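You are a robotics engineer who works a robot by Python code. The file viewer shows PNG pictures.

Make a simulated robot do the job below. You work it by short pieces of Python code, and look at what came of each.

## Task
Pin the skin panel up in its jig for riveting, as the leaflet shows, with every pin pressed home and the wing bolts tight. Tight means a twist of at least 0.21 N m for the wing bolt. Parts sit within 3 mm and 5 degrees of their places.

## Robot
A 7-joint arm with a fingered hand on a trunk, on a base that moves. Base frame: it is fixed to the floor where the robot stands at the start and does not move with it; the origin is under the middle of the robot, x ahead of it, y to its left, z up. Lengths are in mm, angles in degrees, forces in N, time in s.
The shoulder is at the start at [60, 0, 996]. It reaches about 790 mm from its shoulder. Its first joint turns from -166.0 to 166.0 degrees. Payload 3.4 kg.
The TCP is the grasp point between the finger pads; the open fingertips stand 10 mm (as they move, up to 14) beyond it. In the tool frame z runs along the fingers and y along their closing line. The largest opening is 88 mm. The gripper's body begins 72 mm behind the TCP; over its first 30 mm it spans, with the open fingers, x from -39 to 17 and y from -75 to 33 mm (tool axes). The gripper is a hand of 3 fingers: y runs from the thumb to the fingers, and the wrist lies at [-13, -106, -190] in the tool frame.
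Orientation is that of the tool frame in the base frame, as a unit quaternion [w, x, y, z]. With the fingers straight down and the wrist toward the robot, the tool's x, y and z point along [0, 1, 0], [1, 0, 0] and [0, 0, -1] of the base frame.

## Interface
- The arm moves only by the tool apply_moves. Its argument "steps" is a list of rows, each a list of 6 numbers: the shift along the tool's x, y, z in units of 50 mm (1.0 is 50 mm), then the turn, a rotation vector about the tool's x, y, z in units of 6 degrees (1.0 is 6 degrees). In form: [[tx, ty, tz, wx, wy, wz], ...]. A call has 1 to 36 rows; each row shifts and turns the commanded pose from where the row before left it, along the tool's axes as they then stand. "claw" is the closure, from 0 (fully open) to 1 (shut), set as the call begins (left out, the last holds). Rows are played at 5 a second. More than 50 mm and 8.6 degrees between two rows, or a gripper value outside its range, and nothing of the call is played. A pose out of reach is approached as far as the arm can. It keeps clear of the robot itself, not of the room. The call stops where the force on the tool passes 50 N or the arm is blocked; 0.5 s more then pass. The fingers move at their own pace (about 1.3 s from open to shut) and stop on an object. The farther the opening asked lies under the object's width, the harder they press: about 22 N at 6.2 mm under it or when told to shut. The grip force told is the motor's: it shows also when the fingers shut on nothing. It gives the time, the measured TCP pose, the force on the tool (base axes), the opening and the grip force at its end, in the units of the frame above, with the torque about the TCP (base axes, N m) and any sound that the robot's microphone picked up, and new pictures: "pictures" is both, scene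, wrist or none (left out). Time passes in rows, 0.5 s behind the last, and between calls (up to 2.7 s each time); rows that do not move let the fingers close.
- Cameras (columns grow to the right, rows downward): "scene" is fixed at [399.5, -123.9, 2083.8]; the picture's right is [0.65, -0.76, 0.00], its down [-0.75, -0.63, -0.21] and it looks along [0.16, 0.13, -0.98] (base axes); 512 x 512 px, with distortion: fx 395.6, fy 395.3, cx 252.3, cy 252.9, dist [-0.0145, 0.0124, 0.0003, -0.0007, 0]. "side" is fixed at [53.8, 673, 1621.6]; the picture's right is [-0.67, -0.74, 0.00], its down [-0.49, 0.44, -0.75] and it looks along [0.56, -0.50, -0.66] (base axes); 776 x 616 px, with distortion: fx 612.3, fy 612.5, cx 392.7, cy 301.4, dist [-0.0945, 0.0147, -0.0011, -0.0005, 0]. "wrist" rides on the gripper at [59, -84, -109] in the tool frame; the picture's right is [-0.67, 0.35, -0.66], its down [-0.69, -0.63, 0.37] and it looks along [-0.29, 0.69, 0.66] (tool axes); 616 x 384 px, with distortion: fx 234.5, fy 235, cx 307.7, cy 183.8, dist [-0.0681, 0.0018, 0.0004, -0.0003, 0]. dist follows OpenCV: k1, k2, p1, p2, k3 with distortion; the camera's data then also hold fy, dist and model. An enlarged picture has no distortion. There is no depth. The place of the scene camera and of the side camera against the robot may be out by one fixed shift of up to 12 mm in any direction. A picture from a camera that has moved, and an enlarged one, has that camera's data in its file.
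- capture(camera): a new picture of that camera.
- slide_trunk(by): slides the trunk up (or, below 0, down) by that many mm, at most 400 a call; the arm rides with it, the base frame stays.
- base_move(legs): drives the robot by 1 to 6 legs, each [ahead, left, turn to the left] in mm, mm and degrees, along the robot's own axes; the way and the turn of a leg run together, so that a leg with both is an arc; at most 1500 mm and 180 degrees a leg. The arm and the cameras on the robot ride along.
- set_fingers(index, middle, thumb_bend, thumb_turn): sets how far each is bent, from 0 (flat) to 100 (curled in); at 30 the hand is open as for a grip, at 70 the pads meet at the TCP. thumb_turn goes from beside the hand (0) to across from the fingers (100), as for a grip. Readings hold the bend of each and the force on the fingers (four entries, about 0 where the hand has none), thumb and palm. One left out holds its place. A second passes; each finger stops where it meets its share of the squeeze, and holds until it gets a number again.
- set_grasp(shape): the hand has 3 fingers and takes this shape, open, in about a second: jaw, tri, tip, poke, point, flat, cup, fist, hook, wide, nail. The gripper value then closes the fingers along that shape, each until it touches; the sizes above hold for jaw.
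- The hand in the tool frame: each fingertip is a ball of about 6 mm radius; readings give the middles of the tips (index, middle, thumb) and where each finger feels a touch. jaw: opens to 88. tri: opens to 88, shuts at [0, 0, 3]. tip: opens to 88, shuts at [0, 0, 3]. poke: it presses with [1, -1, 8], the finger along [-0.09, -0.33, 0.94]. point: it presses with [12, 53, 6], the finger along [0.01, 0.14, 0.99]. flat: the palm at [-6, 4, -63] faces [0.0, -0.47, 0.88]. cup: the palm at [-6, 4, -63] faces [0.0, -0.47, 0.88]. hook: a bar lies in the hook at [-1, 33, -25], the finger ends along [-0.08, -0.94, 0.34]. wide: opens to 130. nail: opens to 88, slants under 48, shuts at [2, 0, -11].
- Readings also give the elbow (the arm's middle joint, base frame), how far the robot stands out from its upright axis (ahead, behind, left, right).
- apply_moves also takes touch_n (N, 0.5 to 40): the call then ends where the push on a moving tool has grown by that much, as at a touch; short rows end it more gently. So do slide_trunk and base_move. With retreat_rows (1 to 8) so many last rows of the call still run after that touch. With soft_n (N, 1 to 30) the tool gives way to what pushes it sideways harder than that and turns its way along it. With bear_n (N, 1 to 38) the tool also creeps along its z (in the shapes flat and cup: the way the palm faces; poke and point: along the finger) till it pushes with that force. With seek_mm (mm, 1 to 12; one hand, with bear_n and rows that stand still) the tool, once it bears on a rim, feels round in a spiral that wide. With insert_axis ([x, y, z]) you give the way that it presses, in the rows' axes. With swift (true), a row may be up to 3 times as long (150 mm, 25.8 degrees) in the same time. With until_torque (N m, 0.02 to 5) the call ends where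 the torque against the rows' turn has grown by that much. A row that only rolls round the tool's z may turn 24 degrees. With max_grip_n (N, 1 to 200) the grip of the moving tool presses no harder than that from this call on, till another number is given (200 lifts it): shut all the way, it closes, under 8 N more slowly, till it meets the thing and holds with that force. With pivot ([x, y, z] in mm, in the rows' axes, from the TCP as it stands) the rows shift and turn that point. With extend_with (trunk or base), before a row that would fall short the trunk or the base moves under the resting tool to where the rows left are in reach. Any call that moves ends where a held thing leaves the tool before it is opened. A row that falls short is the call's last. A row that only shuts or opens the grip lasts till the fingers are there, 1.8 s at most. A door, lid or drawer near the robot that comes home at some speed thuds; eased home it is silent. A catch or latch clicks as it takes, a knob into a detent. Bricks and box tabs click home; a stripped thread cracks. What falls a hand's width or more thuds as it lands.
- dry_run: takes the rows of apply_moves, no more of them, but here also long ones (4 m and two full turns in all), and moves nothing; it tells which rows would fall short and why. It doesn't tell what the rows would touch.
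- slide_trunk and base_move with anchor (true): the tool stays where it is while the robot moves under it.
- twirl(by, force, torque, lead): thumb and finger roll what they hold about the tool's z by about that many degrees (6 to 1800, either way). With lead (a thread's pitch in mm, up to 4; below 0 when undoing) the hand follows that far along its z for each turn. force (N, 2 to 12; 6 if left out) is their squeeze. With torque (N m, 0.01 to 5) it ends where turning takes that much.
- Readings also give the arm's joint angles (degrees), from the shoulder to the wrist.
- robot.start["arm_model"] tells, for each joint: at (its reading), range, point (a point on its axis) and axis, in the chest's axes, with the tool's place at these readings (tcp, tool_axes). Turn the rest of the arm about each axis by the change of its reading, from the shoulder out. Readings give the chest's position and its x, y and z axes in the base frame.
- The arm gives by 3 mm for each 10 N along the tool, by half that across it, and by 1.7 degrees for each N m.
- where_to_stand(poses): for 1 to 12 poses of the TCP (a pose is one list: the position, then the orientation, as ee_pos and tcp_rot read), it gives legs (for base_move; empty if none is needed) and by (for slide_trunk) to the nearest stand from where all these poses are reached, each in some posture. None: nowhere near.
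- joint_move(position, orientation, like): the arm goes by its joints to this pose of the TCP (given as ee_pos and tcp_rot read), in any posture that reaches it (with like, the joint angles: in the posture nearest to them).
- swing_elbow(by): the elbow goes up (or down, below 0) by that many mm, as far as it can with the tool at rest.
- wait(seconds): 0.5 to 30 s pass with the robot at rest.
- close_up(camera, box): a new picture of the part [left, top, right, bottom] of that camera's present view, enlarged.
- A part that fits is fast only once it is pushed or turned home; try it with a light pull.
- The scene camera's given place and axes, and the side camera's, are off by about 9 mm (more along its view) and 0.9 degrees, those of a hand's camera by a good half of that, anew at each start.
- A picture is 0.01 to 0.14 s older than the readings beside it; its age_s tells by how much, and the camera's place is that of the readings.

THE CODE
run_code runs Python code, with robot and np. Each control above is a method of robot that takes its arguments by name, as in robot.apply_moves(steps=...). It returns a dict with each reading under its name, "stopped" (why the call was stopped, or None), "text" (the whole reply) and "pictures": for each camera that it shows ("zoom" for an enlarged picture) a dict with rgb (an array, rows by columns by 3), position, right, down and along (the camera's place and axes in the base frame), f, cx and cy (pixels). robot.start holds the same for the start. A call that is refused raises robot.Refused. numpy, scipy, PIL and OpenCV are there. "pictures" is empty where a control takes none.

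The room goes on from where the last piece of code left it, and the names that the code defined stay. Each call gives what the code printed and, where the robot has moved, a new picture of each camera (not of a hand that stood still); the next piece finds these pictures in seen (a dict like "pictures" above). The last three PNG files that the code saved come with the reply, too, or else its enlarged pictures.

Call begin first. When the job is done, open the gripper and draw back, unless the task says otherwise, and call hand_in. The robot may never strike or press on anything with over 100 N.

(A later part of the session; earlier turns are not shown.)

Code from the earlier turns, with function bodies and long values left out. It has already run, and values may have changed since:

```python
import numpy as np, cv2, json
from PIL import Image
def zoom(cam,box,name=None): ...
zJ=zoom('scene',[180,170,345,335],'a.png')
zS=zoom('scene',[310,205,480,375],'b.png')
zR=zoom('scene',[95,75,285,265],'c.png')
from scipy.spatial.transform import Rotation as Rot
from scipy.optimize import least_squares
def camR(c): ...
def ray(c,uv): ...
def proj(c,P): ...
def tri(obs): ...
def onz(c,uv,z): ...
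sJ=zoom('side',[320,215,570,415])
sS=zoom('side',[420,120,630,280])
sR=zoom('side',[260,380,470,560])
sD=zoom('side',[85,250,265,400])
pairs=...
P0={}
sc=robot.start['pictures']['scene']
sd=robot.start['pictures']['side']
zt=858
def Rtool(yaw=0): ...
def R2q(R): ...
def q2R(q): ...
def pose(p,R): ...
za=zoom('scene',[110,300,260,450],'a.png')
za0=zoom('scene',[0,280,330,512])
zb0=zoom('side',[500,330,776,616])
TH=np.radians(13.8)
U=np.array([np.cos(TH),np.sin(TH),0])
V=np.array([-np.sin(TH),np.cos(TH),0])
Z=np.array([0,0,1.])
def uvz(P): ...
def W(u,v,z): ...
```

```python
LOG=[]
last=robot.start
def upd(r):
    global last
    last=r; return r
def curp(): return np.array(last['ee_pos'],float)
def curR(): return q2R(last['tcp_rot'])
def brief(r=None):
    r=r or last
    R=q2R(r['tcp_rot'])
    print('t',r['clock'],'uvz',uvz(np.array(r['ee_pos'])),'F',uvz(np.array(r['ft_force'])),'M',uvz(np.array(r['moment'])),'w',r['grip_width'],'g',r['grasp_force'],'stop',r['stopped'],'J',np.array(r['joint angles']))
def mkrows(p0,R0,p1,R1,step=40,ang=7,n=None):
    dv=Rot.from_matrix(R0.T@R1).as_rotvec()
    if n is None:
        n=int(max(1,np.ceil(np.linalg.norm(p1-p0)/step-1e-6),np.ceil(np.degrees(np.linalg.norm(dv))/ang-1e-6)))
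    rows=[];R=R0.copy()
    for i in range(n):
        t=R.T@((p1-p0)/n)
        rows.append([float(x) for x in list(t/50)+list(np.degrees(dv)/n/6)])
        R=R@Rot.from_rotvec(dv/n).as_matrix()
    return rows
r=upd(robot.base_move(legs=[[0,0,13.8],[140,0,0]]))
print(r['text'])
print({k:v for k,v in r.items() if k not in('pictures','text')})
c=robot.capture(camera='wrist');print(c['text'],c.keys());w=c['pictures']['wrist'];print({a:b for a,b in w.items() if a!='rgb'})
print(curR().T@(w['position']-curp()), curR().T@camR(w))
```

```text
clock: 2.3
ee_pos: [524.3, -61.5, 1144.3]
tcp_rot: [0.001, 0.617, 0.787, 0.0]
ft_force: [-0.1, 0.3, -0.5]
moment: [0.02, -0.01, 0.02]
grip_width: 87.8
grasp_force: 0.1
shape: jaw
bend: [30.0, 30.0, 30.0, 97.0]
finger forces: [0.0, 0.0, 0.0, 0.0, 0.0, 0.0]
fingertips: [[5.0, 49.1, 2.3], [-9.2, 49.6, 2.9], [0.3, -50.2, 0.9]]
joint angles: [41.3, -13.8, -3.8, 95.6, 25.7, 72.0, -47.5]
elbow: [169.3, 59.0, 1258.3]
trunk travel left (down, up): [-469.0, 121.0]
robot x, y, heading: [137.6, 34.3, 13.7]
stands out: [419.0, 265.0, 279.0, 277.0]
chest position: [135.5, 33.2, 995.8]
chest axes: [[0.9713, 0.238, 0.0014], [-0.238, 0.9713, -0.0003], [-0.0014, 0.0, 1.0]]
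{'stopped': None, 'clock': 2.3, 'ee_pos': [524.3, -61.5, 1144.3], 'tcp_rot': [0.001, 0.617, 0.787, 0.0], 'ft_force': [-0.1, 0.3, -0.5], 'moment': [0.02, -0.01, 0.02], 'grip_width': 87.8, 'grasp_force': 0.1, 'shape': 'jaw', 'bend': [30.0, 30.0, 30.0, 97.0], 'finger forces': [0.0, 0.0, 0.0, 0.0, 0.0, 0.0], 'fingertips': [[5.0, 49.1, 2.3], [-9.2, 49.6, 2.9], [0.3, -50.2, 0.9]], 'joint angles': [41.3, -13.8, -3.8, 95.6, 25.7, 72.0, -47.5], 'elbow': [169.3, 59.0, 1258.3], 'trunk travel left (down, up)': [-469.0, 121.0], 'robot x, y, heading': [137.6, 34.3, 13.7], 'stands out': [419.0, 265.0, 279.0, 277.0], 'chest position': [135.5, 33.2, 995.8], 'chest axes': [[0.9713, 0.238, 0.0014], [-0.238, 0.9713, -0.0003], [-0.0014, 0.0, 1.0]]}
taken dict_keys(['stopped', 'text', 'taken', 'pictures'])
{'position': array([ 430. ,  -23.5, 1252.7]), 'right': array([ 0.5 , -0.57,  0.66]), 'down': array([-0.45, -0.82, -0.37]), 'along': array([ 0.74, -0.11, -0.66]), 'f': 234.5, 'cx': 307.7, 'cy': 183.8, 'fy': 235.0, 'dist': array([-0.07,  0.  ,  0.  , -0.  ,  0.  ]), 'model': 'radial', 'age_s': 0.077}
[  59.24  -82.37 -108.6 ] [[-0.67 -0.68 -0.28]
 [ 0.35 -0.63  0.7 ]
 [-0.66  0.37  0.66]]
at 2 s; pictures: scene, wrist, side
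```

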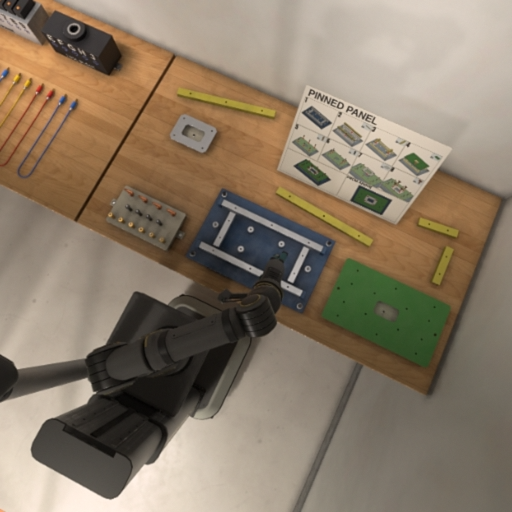

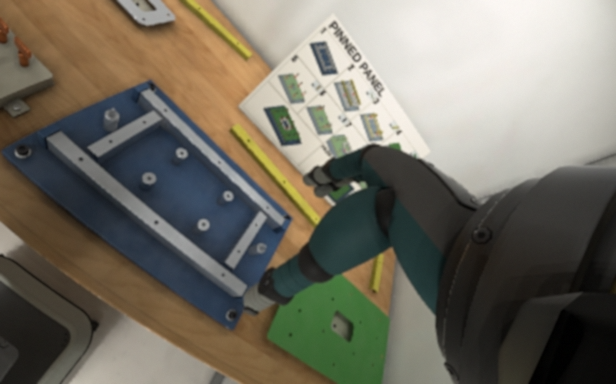

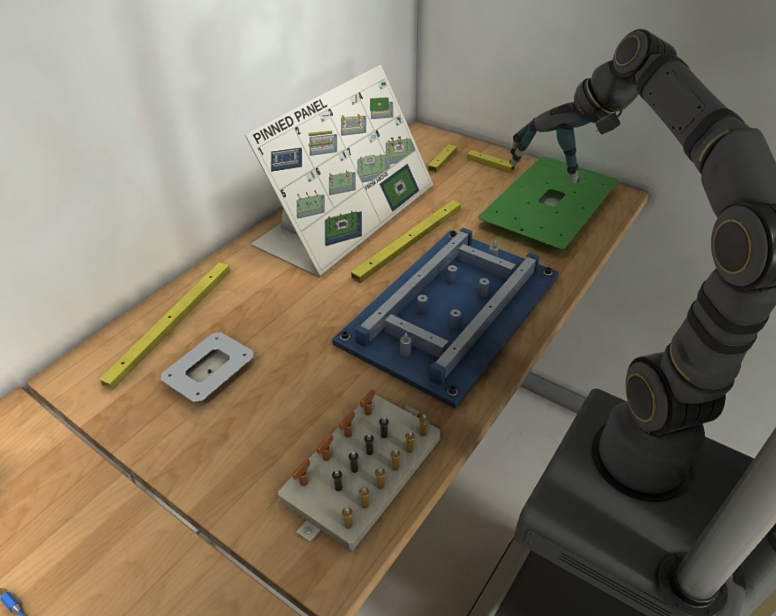

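```python
import time
def RT(yaw=0,lean=0,roll=0):
    # yaw relative to table u axis; lean>0 = fingers point forward (along tool y)
    R=Rtool(yaw+np.degrees(TH))
    return R@Rot.from_euler('x',-lean,degrees=True).as_matrix()@Rot.from_euler('y',roll,degrees=True).as_matrix()
print(RT(0,20)[:,2])
cmd=[W(*uvz(curp())),RT(0)]
def go(p,R=None,step=40,ang=7,n=None,extra=0,quiet=False,**kw):
    R=cmd[1] if R is None else R
    p=np.array(p,float)
    rows=mkrows(cmd[0],cmd[1],p,R,step,ang,n)+[[0.]*6]*extra
    assert len(rows)<=36,len(rows)
    r=upd(robot.apply_moves(steps=rows,**kw))
    cmd[0]=p;cmd[1]=R
    if r['stopped']:
        cmd[0]=curp();cmd[1]=curR()
    if not quiet: brief()
    return r
def wcam():
    return robot.capture(camera='wrist')['pictures']['wrist']
t0=time.time()
go(W(600,-120,1030),RT(0))
print(time.time()-t0)
w=wcam();print(time.time()-t0)
print(curR().T@(w['position']-curp()), uvz(w['position']))
for i in range(4):
    go(cmd[0]+W(0,0,0),n=1);w=wcam();print(curR().T@(w['position']-curp()), uvz(w['position']),last['tcp_rot'])
t0=time.time();z=zoom('wrist',[100,100,203,164],'a.png');print(time.time()-t0,{a:b for a,b in z.items() if a!='rgb'})
```

```text
[ 0.33  0.08 -0.94]
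t 3.9 uvz [ 600.31 -119.55 1032.2 ] F [-0.25  0.68  0.6 ] M [-0.03 -0.02 -0.03] w 88.0 g 0.0 stop None J [ 33.5  -4.6   9.  107.7  21.8  44.4 -35.6]
1.283005714416504
2.677847385406494
[  61.31  -84.24 -107.54] [ 516.24  -58.12 1139.8 ]
t 4.6 uvz [ 601.34 -120.41 1030.7 ] F [ 0.07 -0.53  0.2 ] M [ 0.02 -0.01 -0.02] w 88.0 g 0.1 stop None J [ 33.5  -4.4   9.  107.7  21.9  44.2 -35.7]
[  60.08  -84.81 -107.3 ] [ 516.51  -60.35 1138.  ] [0.0, 0.617, 0.787, 0.0]
t 4.9 uvz [ 601.31 -120.51 1030.8 ] F [ 0.12 -0.34 -0.2 ] M [-0.03 -0.    0.01] w 88.0 g 0.0 stop None J [ 33.5  -4.5   9.  107.7  21.9  44.3 -35.7]
[  60.18  -84.79 -107.3 ] [ 516.51  -60.35 1138.1 ] [0.0, 0.617, 0.787, 0.0]
t 5.2 uvz [ 601.31 -120.51 1030.8 ] F [ 0.24  0.15 -0.5 ] M [ 0.05 -0.02  0.01] w 88.0 g 0.0 stop None J [ 33.5  -4.5   9.  107.7  21.9  44.3 -35.7]
[  60.18  -84.79 -107.3 ] [ 516.51  -60.35 1138.1 ] [0.0, 0.617, 0.787, 0.0]
t 5.5 uvz [ 601.31 -120.51 1030.8 ] F [ 0.41  0.   -0.1 ] M [ 0.    0.02 -0.01] w 88.0 g 0.1 stop None J [ 33.5  -4.5   9.  107.7  21.9  44.3 -35.7]
[  60.18  -84.79 -107.3 ] [ 516.51  -60.35 1138.1 ] [0.0, 0.617, 0.787, 0.0]
0.9838950634002686 {'position': array([ 516. ,   64.6, 1138.1]), 'right': array([ 0.5 , -0.57,  0.66]), 'down': array([-0.45, -0.82, -0.37]), 'along': array([ 0.74, -0.11, -0.66]), 'f': 1235.0, 'cx': 1175.3, 'cy': 482.1, 'age_s': 0.089}
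at 6 s; pictures: scene, wrist, side, a.png
```

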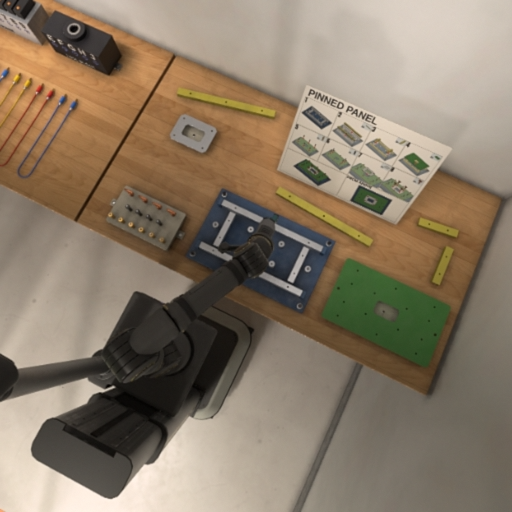

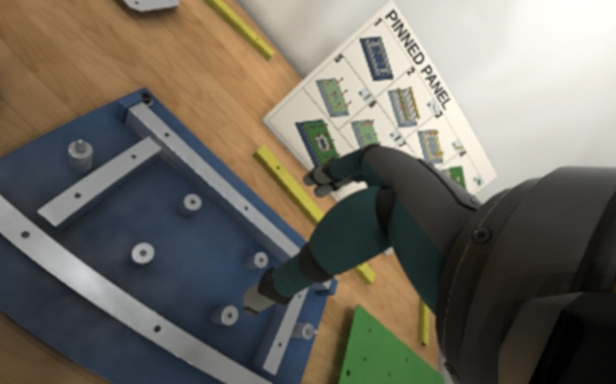

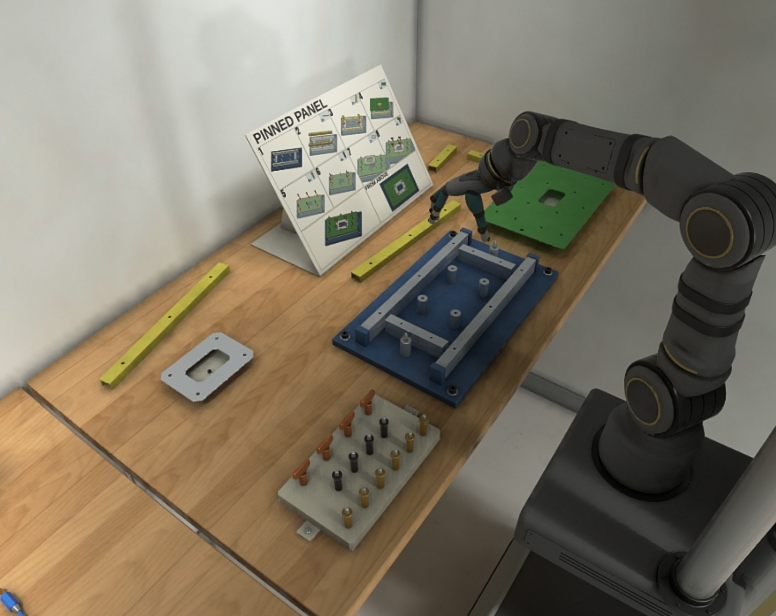

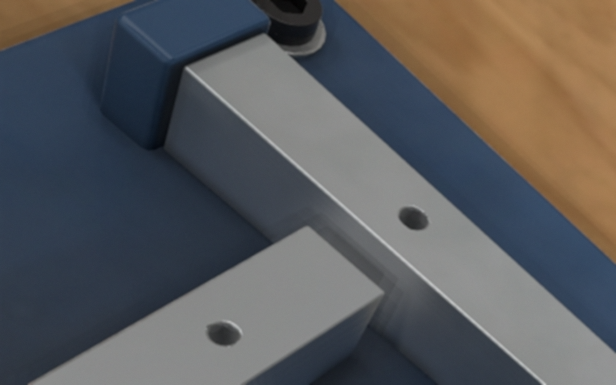

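```python
from scipy import ndimage as ndi
SIZE={'wrist':(616,384),'side':(776,616),'scene':(512,512)}
def withpose(c,pos,Rc):
    d=dict(c);d['position']=np.array(pos,float);d['right'],d['down'],d['along']=Rc[:,0],Rc[:,1],Rc[:,2];return d
def rect(c,P,half=(15,15),res=0.1,ax=None):
    # top view on the horizontal plane through P; image up = +u, image right = -v
    a,b=(-V,-U) if ax is None else ax
    nx=int(round(half[0]/res));ny=int(round(half[1]/res))
    xs=np.arange(-nx,nx+1)*res;ys=np.arange(-ny,ny+1)*res
    X,Y=np.meshgrid(xs,ys)
    Pts=P+X.reshape(-1,1)*a+Y.reshape(-1,1)*b
    uv=proj(c,Pts).astype(np.float32)
    mx=uv[:,0].reshape(X.shape);my=uv[:,1].reshape(X.shape)
    im=cv2.remap(c['rgb'],mx,my,cv2.INTER_CUBIC,borderMode=cv2.BORDER_REPLICATE)
    H,Wd=c['rgb'].shape[:2]
    ok=(mx>0)&(mx<Wd-1)&(my>0)&(my<H-1)
    return im,ok,(lambda x,y:P+(x-nx)*res*a+(y-ny)*res*b)
def findhole(c,P,r=2.5,search=6,res=0.1,pol=1,ret=False,sig=0.2):
    im,ok,back=rect(c,P,(search+r+1.5,)*2,res)
    g=np.log(im.astype(np.float32).mean(2)+10)
    gx=ndi.gaussian_filter(g,sig/res,order=(0,1))/res;gy=ndi.gaussian_filter(g,sig/res,order=(1,0))/res
    m=np.hypot(gx,gy)+1e-6;s=np.sqrt(m)*m/(m+0.05)/m*ok
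    gx*=s;gy*=s
    k=int((r+1)/res);xx,yy=np.meshgrid(np.arange(-k,k+1)*res,np.arange(-k,k+1)*res);rr=np.hypot(xx,yy)+1e-9
    ring=np.exp(-0.5*((rr-r)/0.15)**2);ring/=ring.sum()
    S=pol*(cv2.filter2D(gx.astype(np.float32),-1,(ring*xx/rr).astype(np.float32))+cv2.filter2D(gy.astype(np.float32),-1,(ring*yy/rr).astype(np.float32)))
    n=S.shape[0]//2;X,Y=np.meshgrid(np.arange(S.shape[1])-n,np.arange(S.shape[0])-n)
    S2=np.where(np.hypot(X,Y)*res<search,S,-9)
    y,x=np.unravel_index(S2.argmax(),S.shape)
    dx=0.5*(S[y,x+1]-S[y,x-1])/(2*S[y,x]-S[y,x+1]-S[y,x-1]+1e-9);dy=0.5*(S[y+1,x]-S[y-1,x])/(2*S[y,x]-S[y+1,x]-S[y-1,x]+1e-9)
    dx=np.clip(dx,-1,1);dy=np.clip(dy,-1,1)
    Q=back(x+dx,y+dy)
    if ret:
        v=im.copy();cv2.circle(v,(int(x),int(y)),int(r/res),(255,0,0),1)
        h=int(5/res);v=cv2.copyMakeBorder(v,h,h,h,h,cv2.BORDER_CONSTANT)[y:y+2*h,x:x+2*h]
        return Q,float(S[y,x]),v
    return Q,float(S[y,x])
def tiles(cam,c,pts,mag=3.0,marg=14):
    Wd,H=SIZE[cam];bw,bh=Wd/mag,H/mag
    rem={}
    for k,P in pts.items():
        q=(P-c['position'])@camR(c)
        if q[2]<20 or np.hypot(q[0],q[1])/q[2]>1.7: continue
        uv=proj(c,P)[0]
        if 10<uv[0]<Wd-10 and 10<uv[1]<H-10: rem[k]=uv
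    out=[]
    while rem:
        best=None
        for k,a in rem.items():
            for k2,b in rem.items():
                l,t=a[0]-marg,b[1]-marg
                ins=[j for j,p in rem.items() if l+marg-1e-6<=p[0]<=l+bw-marg and t+marg-1e-6<=p[1]<=t+bh-marg]
                if best is None or len(ins)>len(best): best=ins
        ps=np.array([rem[j] for j in best]);m=(ps.min(0)+ps.max(0))/2
        l=np.clip(m[0]-bw/2,0,Wd-bw);t=np.clip(m[1]-bh/2,0,H-bh)
        out.append((zoom(cam,[l,t,l+bw,t+bh]),best))
        for j in best: rem.pop(j)
    return out
def sheet(ims,name,cols=8,labels=None):
    h=max(i.shape[0] for i in ims);w=max(i.shape[1] for i in ims)
    rows=(len(ims)+cols-1)//cols;S=np.zeros((rows*h,min(cols,len(ims))*w,3),np.uint8)
    for n,i in enumerate(ims):
        y,x=(n//cols)*h,(n%cols)*w;S[y:y+i.shape[0],x:x+i.shape[1]]=i
        if labels: cv2.putText(S,str(labels[n]),(x+2,y+11),cv2.FONT_HERSHEY_SIMPLEX,0.38,(255,255,0),1)
    Image.fromarray(S).save(name)
JIG=['farL','farM','farR','nearL','nearM','nearR','ribLf','ribLn','ribRf','ribRn','postLf','postLn','postRf','postRn']
w=wcam()
T=tiles('wrist',w,{k:P0[k] for k in JIG})
ims=[];lab=[]
for z,ks in T:
    for k in ks:
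        Q,s,v=findhole(z,P0[k],search=20,ret=True);ims.append(v);lab.append(k+' %.2f'%s);print(k,uvz(Q-P0[k]),round(s,2))
sheet(ims,'a.png',7,lab)
```

```text
farR [ -9.6  -17.09   0.  ] 0.27
nearM [-6.03 10.35  0.  ] 1.1
ribRf [ 3.53 -2.49  0.  ] 0.42
ribRn [0.26 9.52 0.  ] 0.26
postLn [-8.88  6.44  0.  ] 0.76
postRf [-14.3  14.1   0. ] 0.55
postRn [-9.22 14.22  0.  ] 0.83
farL [-16.78  -0.06   0.  ] 0.79
farM [-17.5   9.9   0. ] 0.73
ribLf [-13.19   0.16   0.  ] 0.62
ribLn [-8.79  1.11  0.  ] 0.73
postLf [-13.72   6.08   0.  ] 0.85
nearL [-5.54  1.39  0.  ] 0.89
at 6 s; pictures: a.png
```

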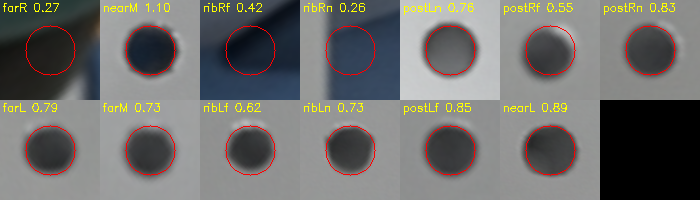

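```python
def nray(c,Q):
    q=(Q-c['position'])@camR(c);return q[:2]/q[2]
obs0=[]
for z,ks in T:
    for k in ks:
        Q,s=findhole(z,P0[k],search=20)
        if s>0.5: obs0.append((k,nray(z,Q)))
f=lambda d:np.concatenate([nray(w,P0[k]+d)-n for k,n in obs0])
s=least_squares(f,np.zeros(3));print(uvz(s.x),np.abs(s.fun).max())
PE={k:p+s.x for k,p in P0.items()}
VIEWS=[]
def tool_mask_ok(z,Q):
    return True
def survey(keys,search=6,thr=0.5,mag=3.0,name=None,rad=None):
    w=wcam()
    T=tiles('wrist',w,{k:PE[k] for k in keys},mag)
    ob={};ims=[];lab=[]
    for z,ks in T:
        for k in ks:
            Q,s,v=findhole(z,PE[k],r=(rad or {}).get(k,2.5),search=search,ret=True)
            if s>thr: ob[k]=(nray(z,Q),s);ims.append(v);lab.append(k+' %.2f'%s)
    Vw=dict(cp=cmd[0].copy(),cR=cmd[1].copy(),ep=curp(),eR=curR(),wp=w['position'].copy(),wR=camR(w),obs=ob,J=last['joint angles'],ims=ims,lab=lab)
    VIEWS.append(Vw)
    return Vw
survey(JIG,search=8)
for (u,v,z,yaw,lean) in [(540,-150,1000,0,0),(560,-240,1000,0,0),(580,-150,1020,40,0),(600,-40,1020,-30,0)]:
    go(W(u,v,z),RT(yaw,lean),extra=2)
    survey(JIG,search=8)
sheet(sum([v['ims'] for v in VIEWS],[]),'a.png',10,sum([v['lab'] for v in VIEWS],[]))
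```

```text
[ -5.09   6.16 -18.95] 0.004263494323766381
t 6.6 uvz [ 542.15 -148.82 1001.2 ] F [ 0.87  0.2  -0.7 ] M [-0.03 -0.02 -0.01] w 88.0 g 0.1 stop None J [ 35.8 -11.5   1.2 120.3  30.3  43.4 -51.7]
t 7.9 uvz [ 560.77 -241.12  999.6 ] F [-0.58 -0.68 -0.3 ] M [-0.03  0.01  0.  ] w 88.0 g 0.1 stop None J [ 39.3   4.6  -5.6 103.3  34.6  49.5 -62.5]
t 9.7 uvz [ 582.09 -151.83 1019.5 ] F [0.26 0.66 0.3 ] M [ 0.02 -0.03 -0.01] w 88.0 g 0.0 stop None J [ 36.4   9.   -0.1  94.2  38.1  71.4 -87.5]
t 12.3 uvz [ 601.18  -40.57 1020.6 ] F [ 0.1  -0.44  0.4 ] M [ 0.03  0.01 -0.01] w 88.0 g 0.0 stop None J [ 41.1 -10.8  37.3 113.5 -14.5  42.7  35.6]
at 12 s; pictures: scene, wrist, side, a.png
```

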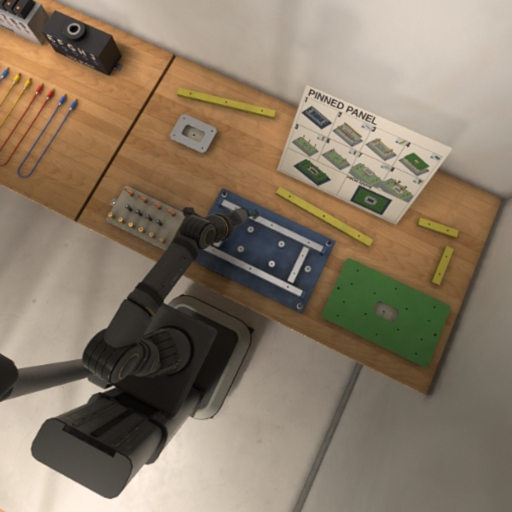

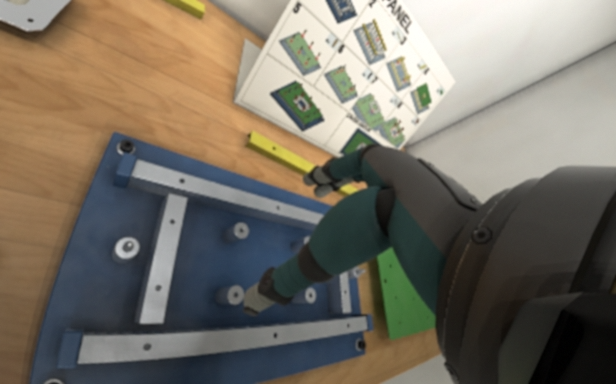

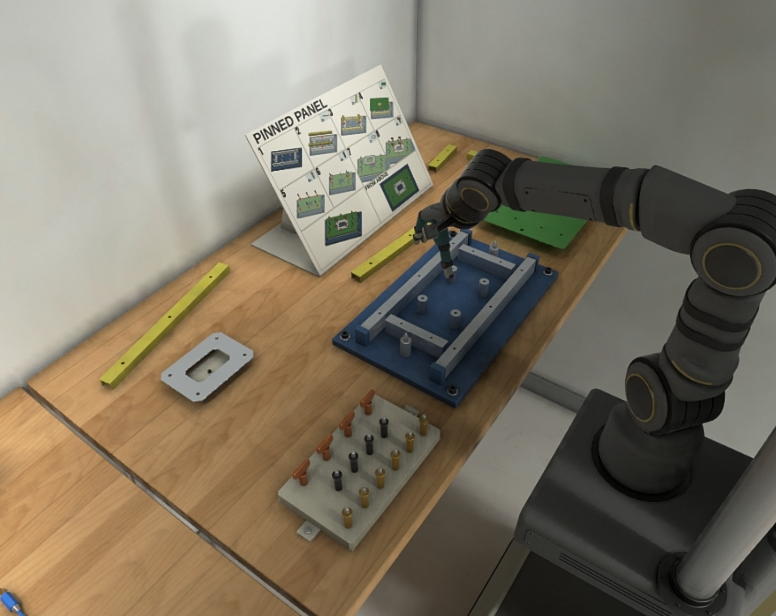

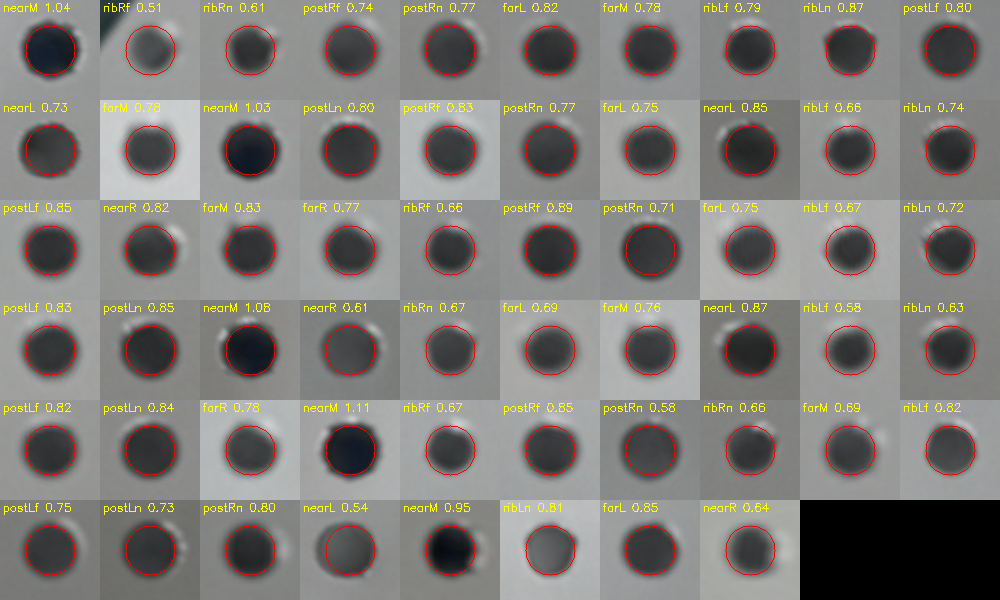

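```python
HOLES=[k for k in P0 if not k.startswith('brass')]
RAD={'skinLoc L':4.0,'skinLoc R':4.0}
FIX={'scene':{},'side':{}}
def fixobs(keys,search=4,thr=0.45):
    ims=[];lab=[]
    for cam,c in (('scene',sc),('side',sd)):
        i=0 if cam=='scene' else 1
        pts={k:onz(*pairs[k][i],P0[k][2]) for k in keys if k not in FIX[cam]}
        for z,ks in tiles(cam,c,pts,mag=6,marg=8):
            for k in ks:
                Q,s,v=findhole(z,pts[k],r=RAD.get(k,2.5),search=search,ret=True,sig=0.3)
                if s>thr and np.linalg.norm(Q-pts[k])<1.5: FIX[cam][k]=(nray(z,Q),s);ims.append(v);lab.append(k+' %.2f'%s)
    return ims,lab
for (u,v,z,yaw,lean) in [(600,-180,1010,-75,0),(560,-330,1010,-30,0),(520,-330,1000,10,-10),(620,-100,1030,70,0),(640,100,1030,50,10)]:
    go(W(u,v,z),RT(yaw,lean),extra=2)
    survey(HOLES,search=8,rad=RAD)
sheet(sum([v['ims'] for v in VIEWS[5:]],[]),'a.png',10,sum([v['lab'] for v in VIEWS[5:]],[]))
go(W(450,-100,1150),RT(0),extra=2)
ims,lab=fixobs(HOLES)
sheet(ims,'b.png',10,lab)
print([k for k in HOLES if k not in FIX['scene']],[k for k in HOLES if k not in FIX['side']])
```

```text
t 14.3 uvz [ 601.71 -180.95 1009.  ] F [ 0.78 -0.6  -0.1 ] M [-0.02  0.    0.01] w 88.0 g 0.0 stop None J [ 47.6   8.4  38.   98.7 -43.2  64.   80.4]
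t 17.0 uvz [ 562.5  -330.52 1010.4 ] F [-0.44 -0.1   0.2 ] M [-0.   -0.01 -0.02] w 88.0 g 0.1 stop None J [ 78.7  12.7  35.8  94.4   3.2  39.3 -17.9]
t 18.8 uvz [ 522.5  -329.03 1000.  ] F [0.14 0.17 0.2 ] M [ 0.05  0.01 -0.04] w 88.0 g 0.2 stop None J [ 85.1  25.4  41.9  79.8   6.7  65.9 -60.3]
t 21.1 uvz [ 623.54 -100.02 1029.1 ] F [-0.01  1.24 -0.7 ] M [0.01 0.01 0.02] w 88.0 g 0.0 stop None J [ 65.1  34.5  59.4  72.9   7.4  82.2 -82.9]
t 23.7 uvz [ 643.48   99.79 1028.5 ] F [-0.53  0.34  1.4 ] M [ 0.    0.05 -0.02] w 88.0 g 0.1 stop None J [ 67.3  13.9  73.2 101.1  29.   44.9 -63.9]
t 26.0 uvz [ 451.87 -100.08 1150.4 ] F [ 1.16  0.13 -1.1 ] M [-0.   -0.02  0.04] w 88.0 g 0.1 stop None J [ 84.  -37.9  23.2 108.8  46.6  86.9 -57.5]
[] ['skinLoc R']
at 26 s; pictures: scene, wrist, side, a.png, b.png
```

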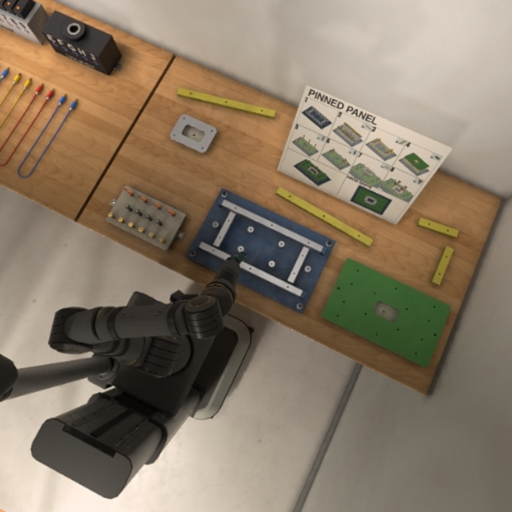

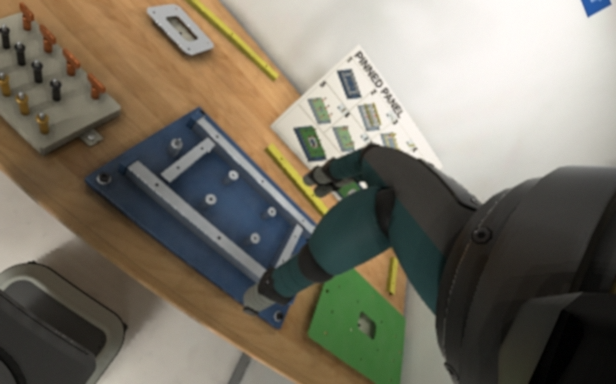

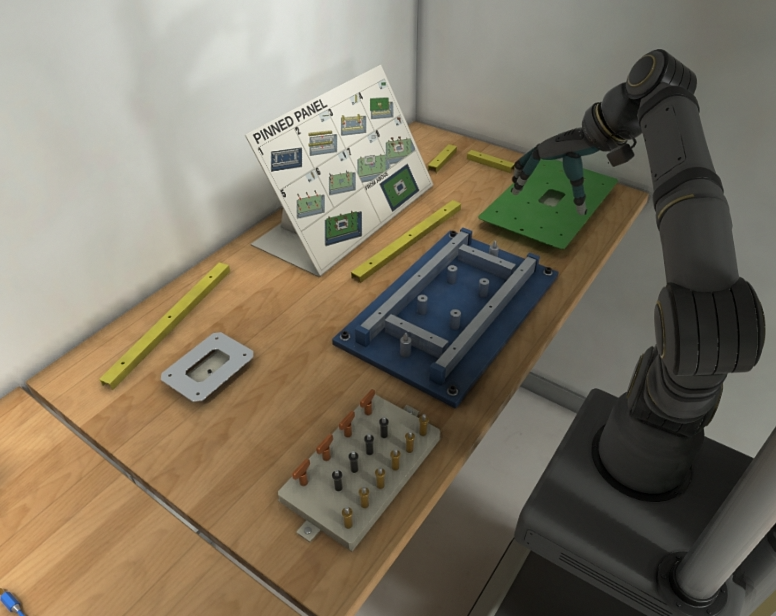

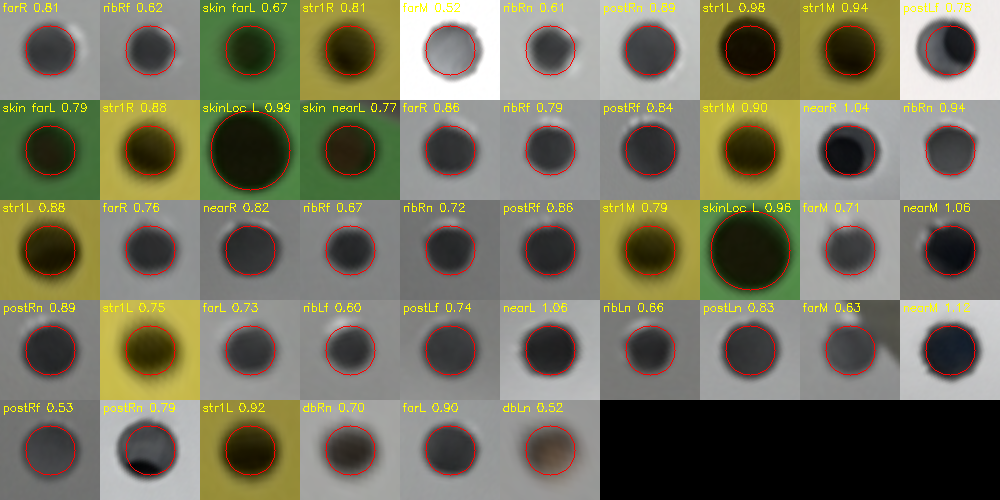

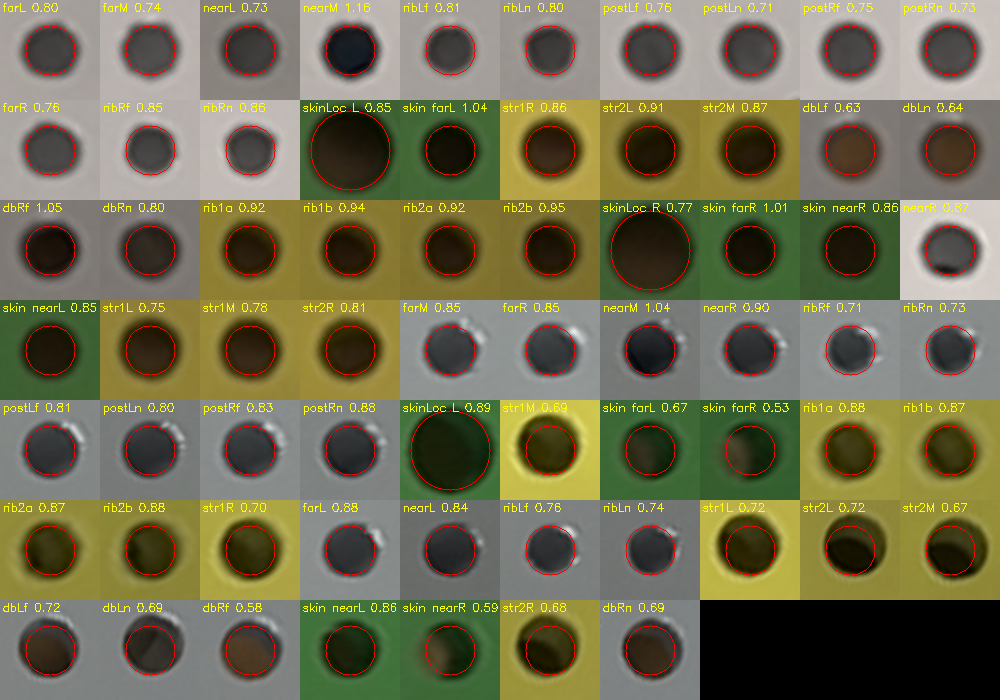

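```python
for k in HOLES:
    if k.startswith('str') or k.startswith('rib1') or k.startswith('rib2'): RAD[k]=3.0
    elif k.startswith('db'): RAD[k]=2.9
    elif k.startswith('skinLoc'): RAD[k]=4.15
    elif k.startswith('rib'): RAD[k]=2.35
    else: RAD[k]=2.65
FIX={'scene':{},'side':{}}
ims,lab=fixobs(HOLES,thr=0.35);sheet(ims,'b.png',10,lab)
# nominal hand-eye from the readings
HE_R0=Rot.from_matrix([v['eR'].T@v['wR'] for v in VIEWS]).mean().as_matrix()
HE_t0=np.mean([v['eR'].T@(v['wp']-v['ep']) for v in VIEWS],0)
print(HE_t0,np.std([v['eR'].T@(v['wp']-v['ep']) for v in VIEWS],0))
for v in VIEWS:
    print(uvz(v['ep']-v['cp']),uvz(v['wp']-v['cR']@HE_t0-v['cp']),np.degrees(Rot.from_matrix(v['eR']@v['cR'].T).as_rotvec()),np.degrees(Rot.from_matrix(v['wR']@HE_R0.T@v['cR'].T).as_rotvec()))
def rv(x): return Rot.from_rotvec(x).as_matrix()
def BA(keys,views,sp=0.7,sr=0.1):
    nk=len(keys);idx={k:i for i,k in enumerate(keys)}
    def unpack(x):
        return x[:6],x[6:12],x[12:18],x[18:18+3*nk].reshape(-1,3),x[18+3*nk:].reshape(-1,6)
    def res(x):
        he,a,b,Pp,dv=unpack(x);out=[]
        Rh=HE_R0@rv(he[3:]/1000);th=HE_t0+he[:3]
        for v,d in zip(views,dv):
            Rt=rv(d[3:]/1000)@v['eR'];pt=(v['ep']+v['wp']-v['eR']@HE_t0)/2+d[:3]
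            Rc=Rt@Rh;pc=pt+Rt@th
            for k,(n,s) in v['obs'].items():
                if k in idx:
                    q=(Pp[idx[k]]-pc)@Rc;out+=list((q[:2]/q[2]-n)*q[2]/(0.1+q[2]*0.0006))
            out+=list(d[:3]/sp)+list(np.degrees(d[3:]/1000)/sr)
        for cam,c,d in (('scene',sc,a),('side',sd,b)):
            Rc=camR(c)@rv(d[3:]/1000);pc=c['position']+d[:3]
            for k,(n,s) in FIX[cam].items():
                if k in idx:
                    q=(Pp[idx[k]]-pc)@Rc;out+=list((q[:2]/q[2]-n)*q[2]/0.15)
            out+=list(d[:3]/15)+list(d[3:]/20)
        out+=list(he[:3]/6)+list(he[3:]/12)+list((Pp-np.array([PE[k] for k in keys])).ravel()/50)
        return np.array(out)
    x0=np.concatenate([np.zeros(18),np.array([PE[k] for k in keys]).ravel(),np.zeros(6*len(views))])
    s=least_squares(res,x0,loss='soft_l1')
    return unpack(s.x),s
(he,a,b,Pp,dv),s=BA(HOLES,VIEWS)
print('he',he,'scene',a,'side',b,'rms',np.sqrt(np.mean(s.fun**2)),np.abs(s.fun).max())
print(dv)
for k,p in zip(HOLES,Pp): print(k,uvz(p))
```

```text
[  59.66  -83.97 -109.02] [0.46 0.85 0.81]
[ 1.31 -0.51  0.8 ] [ 0.48 -0.01 -0.92] [0.   0.   0.01] [ 0.01 -0.17 -0.02]
[2.15 1.18 1.2 ] [1.23 0.89 0.78] [ 0.02 -0.16  0.01] [-0.02 -0.28 -0.03]
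[ 0.77 -1.12 -0.4 ] [ 2.2  -0.66  0.38] [0.   0.   0.01] [ 0.06 -0.1  -0.06]
[ 2.09 -1.83 -0.5 ] [ 1.95 -1.26 -0.22] [-0.04 -0.11  0.09] [-0.08 -0.13  0.06]
[ 1.18 -0.57  0.6 ] [ 1.72 -0.82  0.68] [-0.02 -0.16 -0.22] [-0.01 -0.12 -0.15]
[ 1.71 -0.95 -1.  ] [ 2.82 -1.76 -0.72] [-0.06  0.22 -0.09] [ 0.04  0.16 -0.09]
[ 2.5  -0.52  0.4 ] [ 0.76  0.41 -1.52] [-0.27 -0.21  0.1 ] [-0.3  -0.09  0.09]
[2.5  0.97 0.  ] [ 1.31  0.28 -0.15] [-0.07 -0.32 -0.11] [-0.05 -0.21 -0.04]
[ 3.54 -0.02 -0.9 ] [ 3.38  0.26 -0.82] [-0.01 -0.11 -0.11] [ 0.03 -0.05 -0.09]
[ 3.48 -0.21 -1.5 ] [ 3.17  0.22 -0.69] [ 0.01 -0.02 -0.14] [-0.1  -0.02 -0.15]
he [ 1.8  -3.75 -8.78 -3.71 14.8  -3.39] scene [ -1.26  12.45 -16.64 -14.06   1.14  14.39] side [  0.55   1.95 -10.82   1.41  -0.72   1.75] rms 0.31733931214982575 2.306579908050081
[[ 0.63  0.48  0.02 -0.07 -0.67 -0.12]
 [ 0.23 -0.49 -0.65 -0.28 -0.37 -0.13]
 [ 0.2  -0.03  0.23  0.31 -0.38  0.44]
 [-0.18 -0.32  0.32 -0.49  0.06 -2.58]
 [ 0.36  0.48 -0.38 -0.63 -0.14  2.02]
 [-0.33  0.72  1.36  0.82  0.19  1.4 ]
 [-0.45 -0.42 -0.45 -0.51  0.66 -0.48]
 [ 0.33 -0.07 -0.28  0.14  0.09 -1.59]
 [-0.55  0.15 -0.12  0.13  1.06 -0.3 ]
 [-0.2  -0.33  0.46  0.05 -0.05  0.72]]
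farL [675.06   8.68 891.76]
farM [ 673.74 -116.28  891.89]
farR [ 672.47 -241.34  892.08]
nearL [525.02  10.12 891.91]
nearM [ 523.73 -114.83  892.05]
nearR [ 522.42 -239.88  892.16]
ribLf [629.91   9.13 891.88]
ribLn [569.95   9.73 891.85]
ribRf [ 627.4  -240.9   892.11]
ribRn [ 567.39 -240.26  892.19]
postLf [633.24 -63.94 894.54]
postLn [565.25 -63.24 894.57]
postRf [ 632.2  -167.92  894.63]
postRn [ 564.14 -167.24  894.75]
skinLoc L [ 585.98 -379.47  879.5 ]
skinLoc R [ 585.44 -697.52  865.3 ]
skin farL [ 660.63 -411.17  879.5 ]
skin farR [ 658.12 -661.28  879.66]
skin nearL [ 510.59 -409.72  879.48]
skin nearR [ 508.11 -659.79  879.76]
rib1a [ 899.41 -561.14  863.73]
rib1b [ 905.73 -620.8   863.81]
rib2a [ 824.41 -646.47  863.9 ]
rib2b [ 764.37 -645.82  864.03]
str1L [ 792.54 -125.75  863.46]
str1M [ 780.46 -250.19  863.57]
str1R [ 768.12 -374.46  863.85]
str2L [980.41 329.32 862.72]
str2M [1003.72  206.46  862.96]
str2R [1027.07   83.54  863.04]
dbLf [887.23 303.68 868.21]
dbLn [819.23 304.37 868.2 ]
dbRf [886.07 199.69 868.49]
dbRn [818.1  200.31 868.37]
at 26 s; pictures: b.png
```

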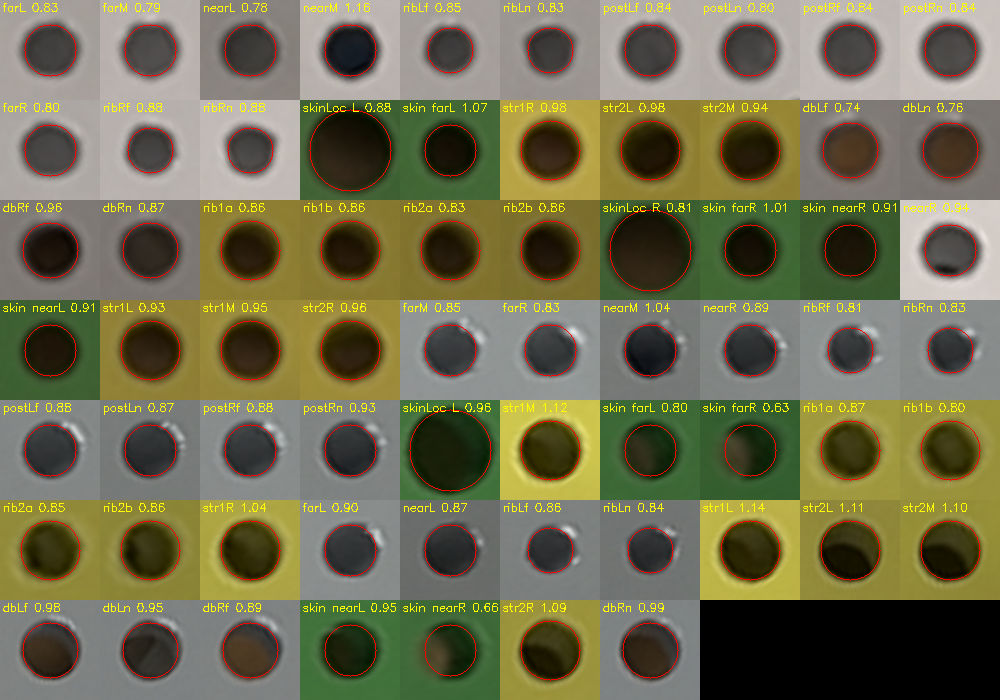

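```python
HE_R=HE_R0@rv(he[3:]/1000);HE_t=HE_t0+he[:3]
CAM={'scene':(sc['position']+a[:3],camR(sc)@rv(a[3:]/1000)),'side':(sd['position']+b[:3],camR(sd)@rv(b[3:]/1000))}
PE={k:p.copy() for k,p in zip(HOLES,Pp)}
C0=np.mean([PE[k] for k in JIG[:10]],0);ZB=C0[2];print(C0)
d=PE['farL']-PE['farR']+PE['nearL']-PE['nearR']+PE['ribLf']+PE['ribLn']-PE['ribRf']-PE['ribRn']
TH=np.arctan2(d[1],d[0])-np.pi/2;print(np.degrees(TH))
U=np.array([np.cos(TH),np.sin(TH),0]);V=np.array([-np.sin(TH),np.cos(TH),0]);O=np.array([C0[0],C0[1],0])
def uvz(P): P=np.array(P)-O;return np.array([P@U,P@V,P[2]])
def vec(P): P=np.array(P);return np.array([P@U,P@V,P[2]])
def W(u,v,z): return O+u*U+v*V+z*Z
def D(u,v,z): return u*U+v*V+z*Z
def yawof(R): return (np.degrees(np.arctan2(R[1,1],R[0,1])-TH)+180)%360-180
def brief(r=None):
    r=r or last
    R=q2R(r['tcp_rot'])
    print('t',r['clock'],'uvz',uvz(r['ee_pos']),'yaw %.1f'%yawof(R),'F',vec(r['ft_force']),'M',vec(r['moment']),'w',r['grip_width'],'g',r['grasp_force'],'stop',r['stopped'],'J',np.array(r['joint angles']))
for k in HOLES: print(k,uvz(PE[k]))
def fixcam(cam,c): return withpose(c,*CAM[cam])
def toolpose(w):
    R=Rot.from_matrix([curR(),camR(w)@HE_R0.T]).mean(weights=[1,2]).as_matrix()
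    return (curp()+w['position']-R@HE_t0)/2,R
def calw(w,tp=None):
    p,R=toolpose(w) if tp is None else tp
    return withpose(w,p+R@HE_t,R@HE_R)
def look(cam,P,mag=6,name=None,tp=None):
    # calibrated enlarged picture centred on the 3D point P
    Wd,H=SIZE[cam]
    if cam=='wrist':
        if tp is None: tp=(curp(),curR())
        base=calw(robot.start['pictures']['wrist'],tp)
    else: base=fixcam(cam,sc if cam=='scene' else sd)
    m=proj(base,P)[0];bw,bh=Wd/mag,H/mag
    l=np.clip(m[0]-bw/2,0,Wd-bw);t=np.clip(m[1]-bh/2,0,H-bh)
    z=zoom(cam,[l,t,l+bw,t+bh],name)
    return withpose(z,base['position'],camR(base))
def draw(c,pts=(),circ=(),lines=(),name=None,sc_=1):
    im=np.ascontiguousarray(c['rgb'].copy())
    if sc_!=1: im=cv2.resize(im,None,fx=sc_,fy=sc_,interpolation=cv2.INTER_CUBIC)
    S=lambda P:np.round(((proj(c,P)+0.5)*sc_-0.5)*16).astype(np.int32)
    for P in pts:
        x,y=S(P)[0];cv2.line(im,(x-64,y),(x+64,y),(255,0,0),1,cv2.LINE_AA,4);cv2.line(im,(x,y-64),(x,y+64),(255,0,0),1,cv2.LINE_AA,4)
    for P,r in circ:
        x,y=S(P)[0];dist=(P-c['position'])@c['along'];cv2.circle(im,(x,y),int(r*c['f']/dist*16*sc_),(255,0,255),1,cv2.LINE_AA,4)
    for L in lines: cv2.polylines(im,[S(np.array(L))],False,(0,255,255),1,cv2.LINE_AA,4)
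    if name: Image.fromarray(im).save(name)
    return im
def tips(tp=None):
    p,R=tp or (curp(),curR());return [p+R@np.array(t) for t in last['fingertips']]
cmd[0]=curp()
go(W(-75,-60,ZB+40),RT(0),claw=0.7,extra=3)
print(last['fingertips'])
w=wcam();tp=toolpose(w)
z=look('side',tp[0]);draw(z,circ=[(t,6) for t in tips(tp)],name='a.png')
z=look('wrist',tp[0],3,tp=tp);draw(z,circ=[(t,6) for t in tips(tp)],name='b.png')
z=look('scene',tp[0]);draw(z,circ=[(t,6) for t in tips(tp)],name='c.png')
```

```text
[609.    30.57 891.99]
13.21288786606833
farL [ 75.07 125.04 891.76]
farM [ 75.03   0.07 891.89]
farR [  75.05 -124.99  892.08]
nearL [-74.98 124.94 891.91]
nearM [-74.98  -0.02 892.05]
nearR [ -75.01 -125.08  892.16]
ribLf [ 29.92 125.03 891.88]
ribLn [-30.04 125.01 891.85]
ribRf [  29.98 -125.02  892.11]
ribRn [ -30.04 -124.99  892.19]
postLf [ 34.    52.   894.54]
postLn [-34.    52.   894.57]
postRf [ 34.03 -52.   894.63]
postRn [-34.04 -52.01 894.75]
skinLoc L [ -10.03 -264.    879.5 ]
skinLoc R [  -7.31 -582.04  865.3 ]
skin farL [  64.94 -294.94  879.5 ]
skin farR [  65.   -545.06  879.66]
skin nearL [ -85.1  -295.03  879.48]
skin nearR [ -85.02 -545.11  879.76]
rib1a [ 305.24 -442.46  863.73]
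rib1b [ 312.18 -502.05  863.81]
rib2a [ 231.13 -528.55  863.9 ]
rib2b [ 171.08 -528.51  864.03]
str1L [193.92  -8.18 863.46]
str1M [ 183.12 -132.74  863.57]
str1R [ 172.05 -257.13  863.85]
str2L [377.12 448.79 862.72]
str2M [401.69 326.18 862.96]
str2R [426.3  203.5  863.04]
dbLf [284.21 422.2  868.21]
dbLn [216.21 422.19 868.2 ]
dbRf [284.11 318.2  868.49]
dbRn [216.15 318.12 868.37]
t 28.1 uvz [-75.22 -60.06 932.  ] yaw 0.3 F [-0.73 -0.03  0.1 ] M [ 0.02 -0.03  0.01] w 27.2 g 0.1 stop None J [ 84.1  -8.3  41.4 128.2  49.9  39.2 -75.9]
[[5.5, 19.3, 3.6], [-8.6, 19.0, 3.6], [-0.1, -19.6, 2.1]]
at 28 s; pictures: scene, wrist, side, a.png, b.png, c.png
```

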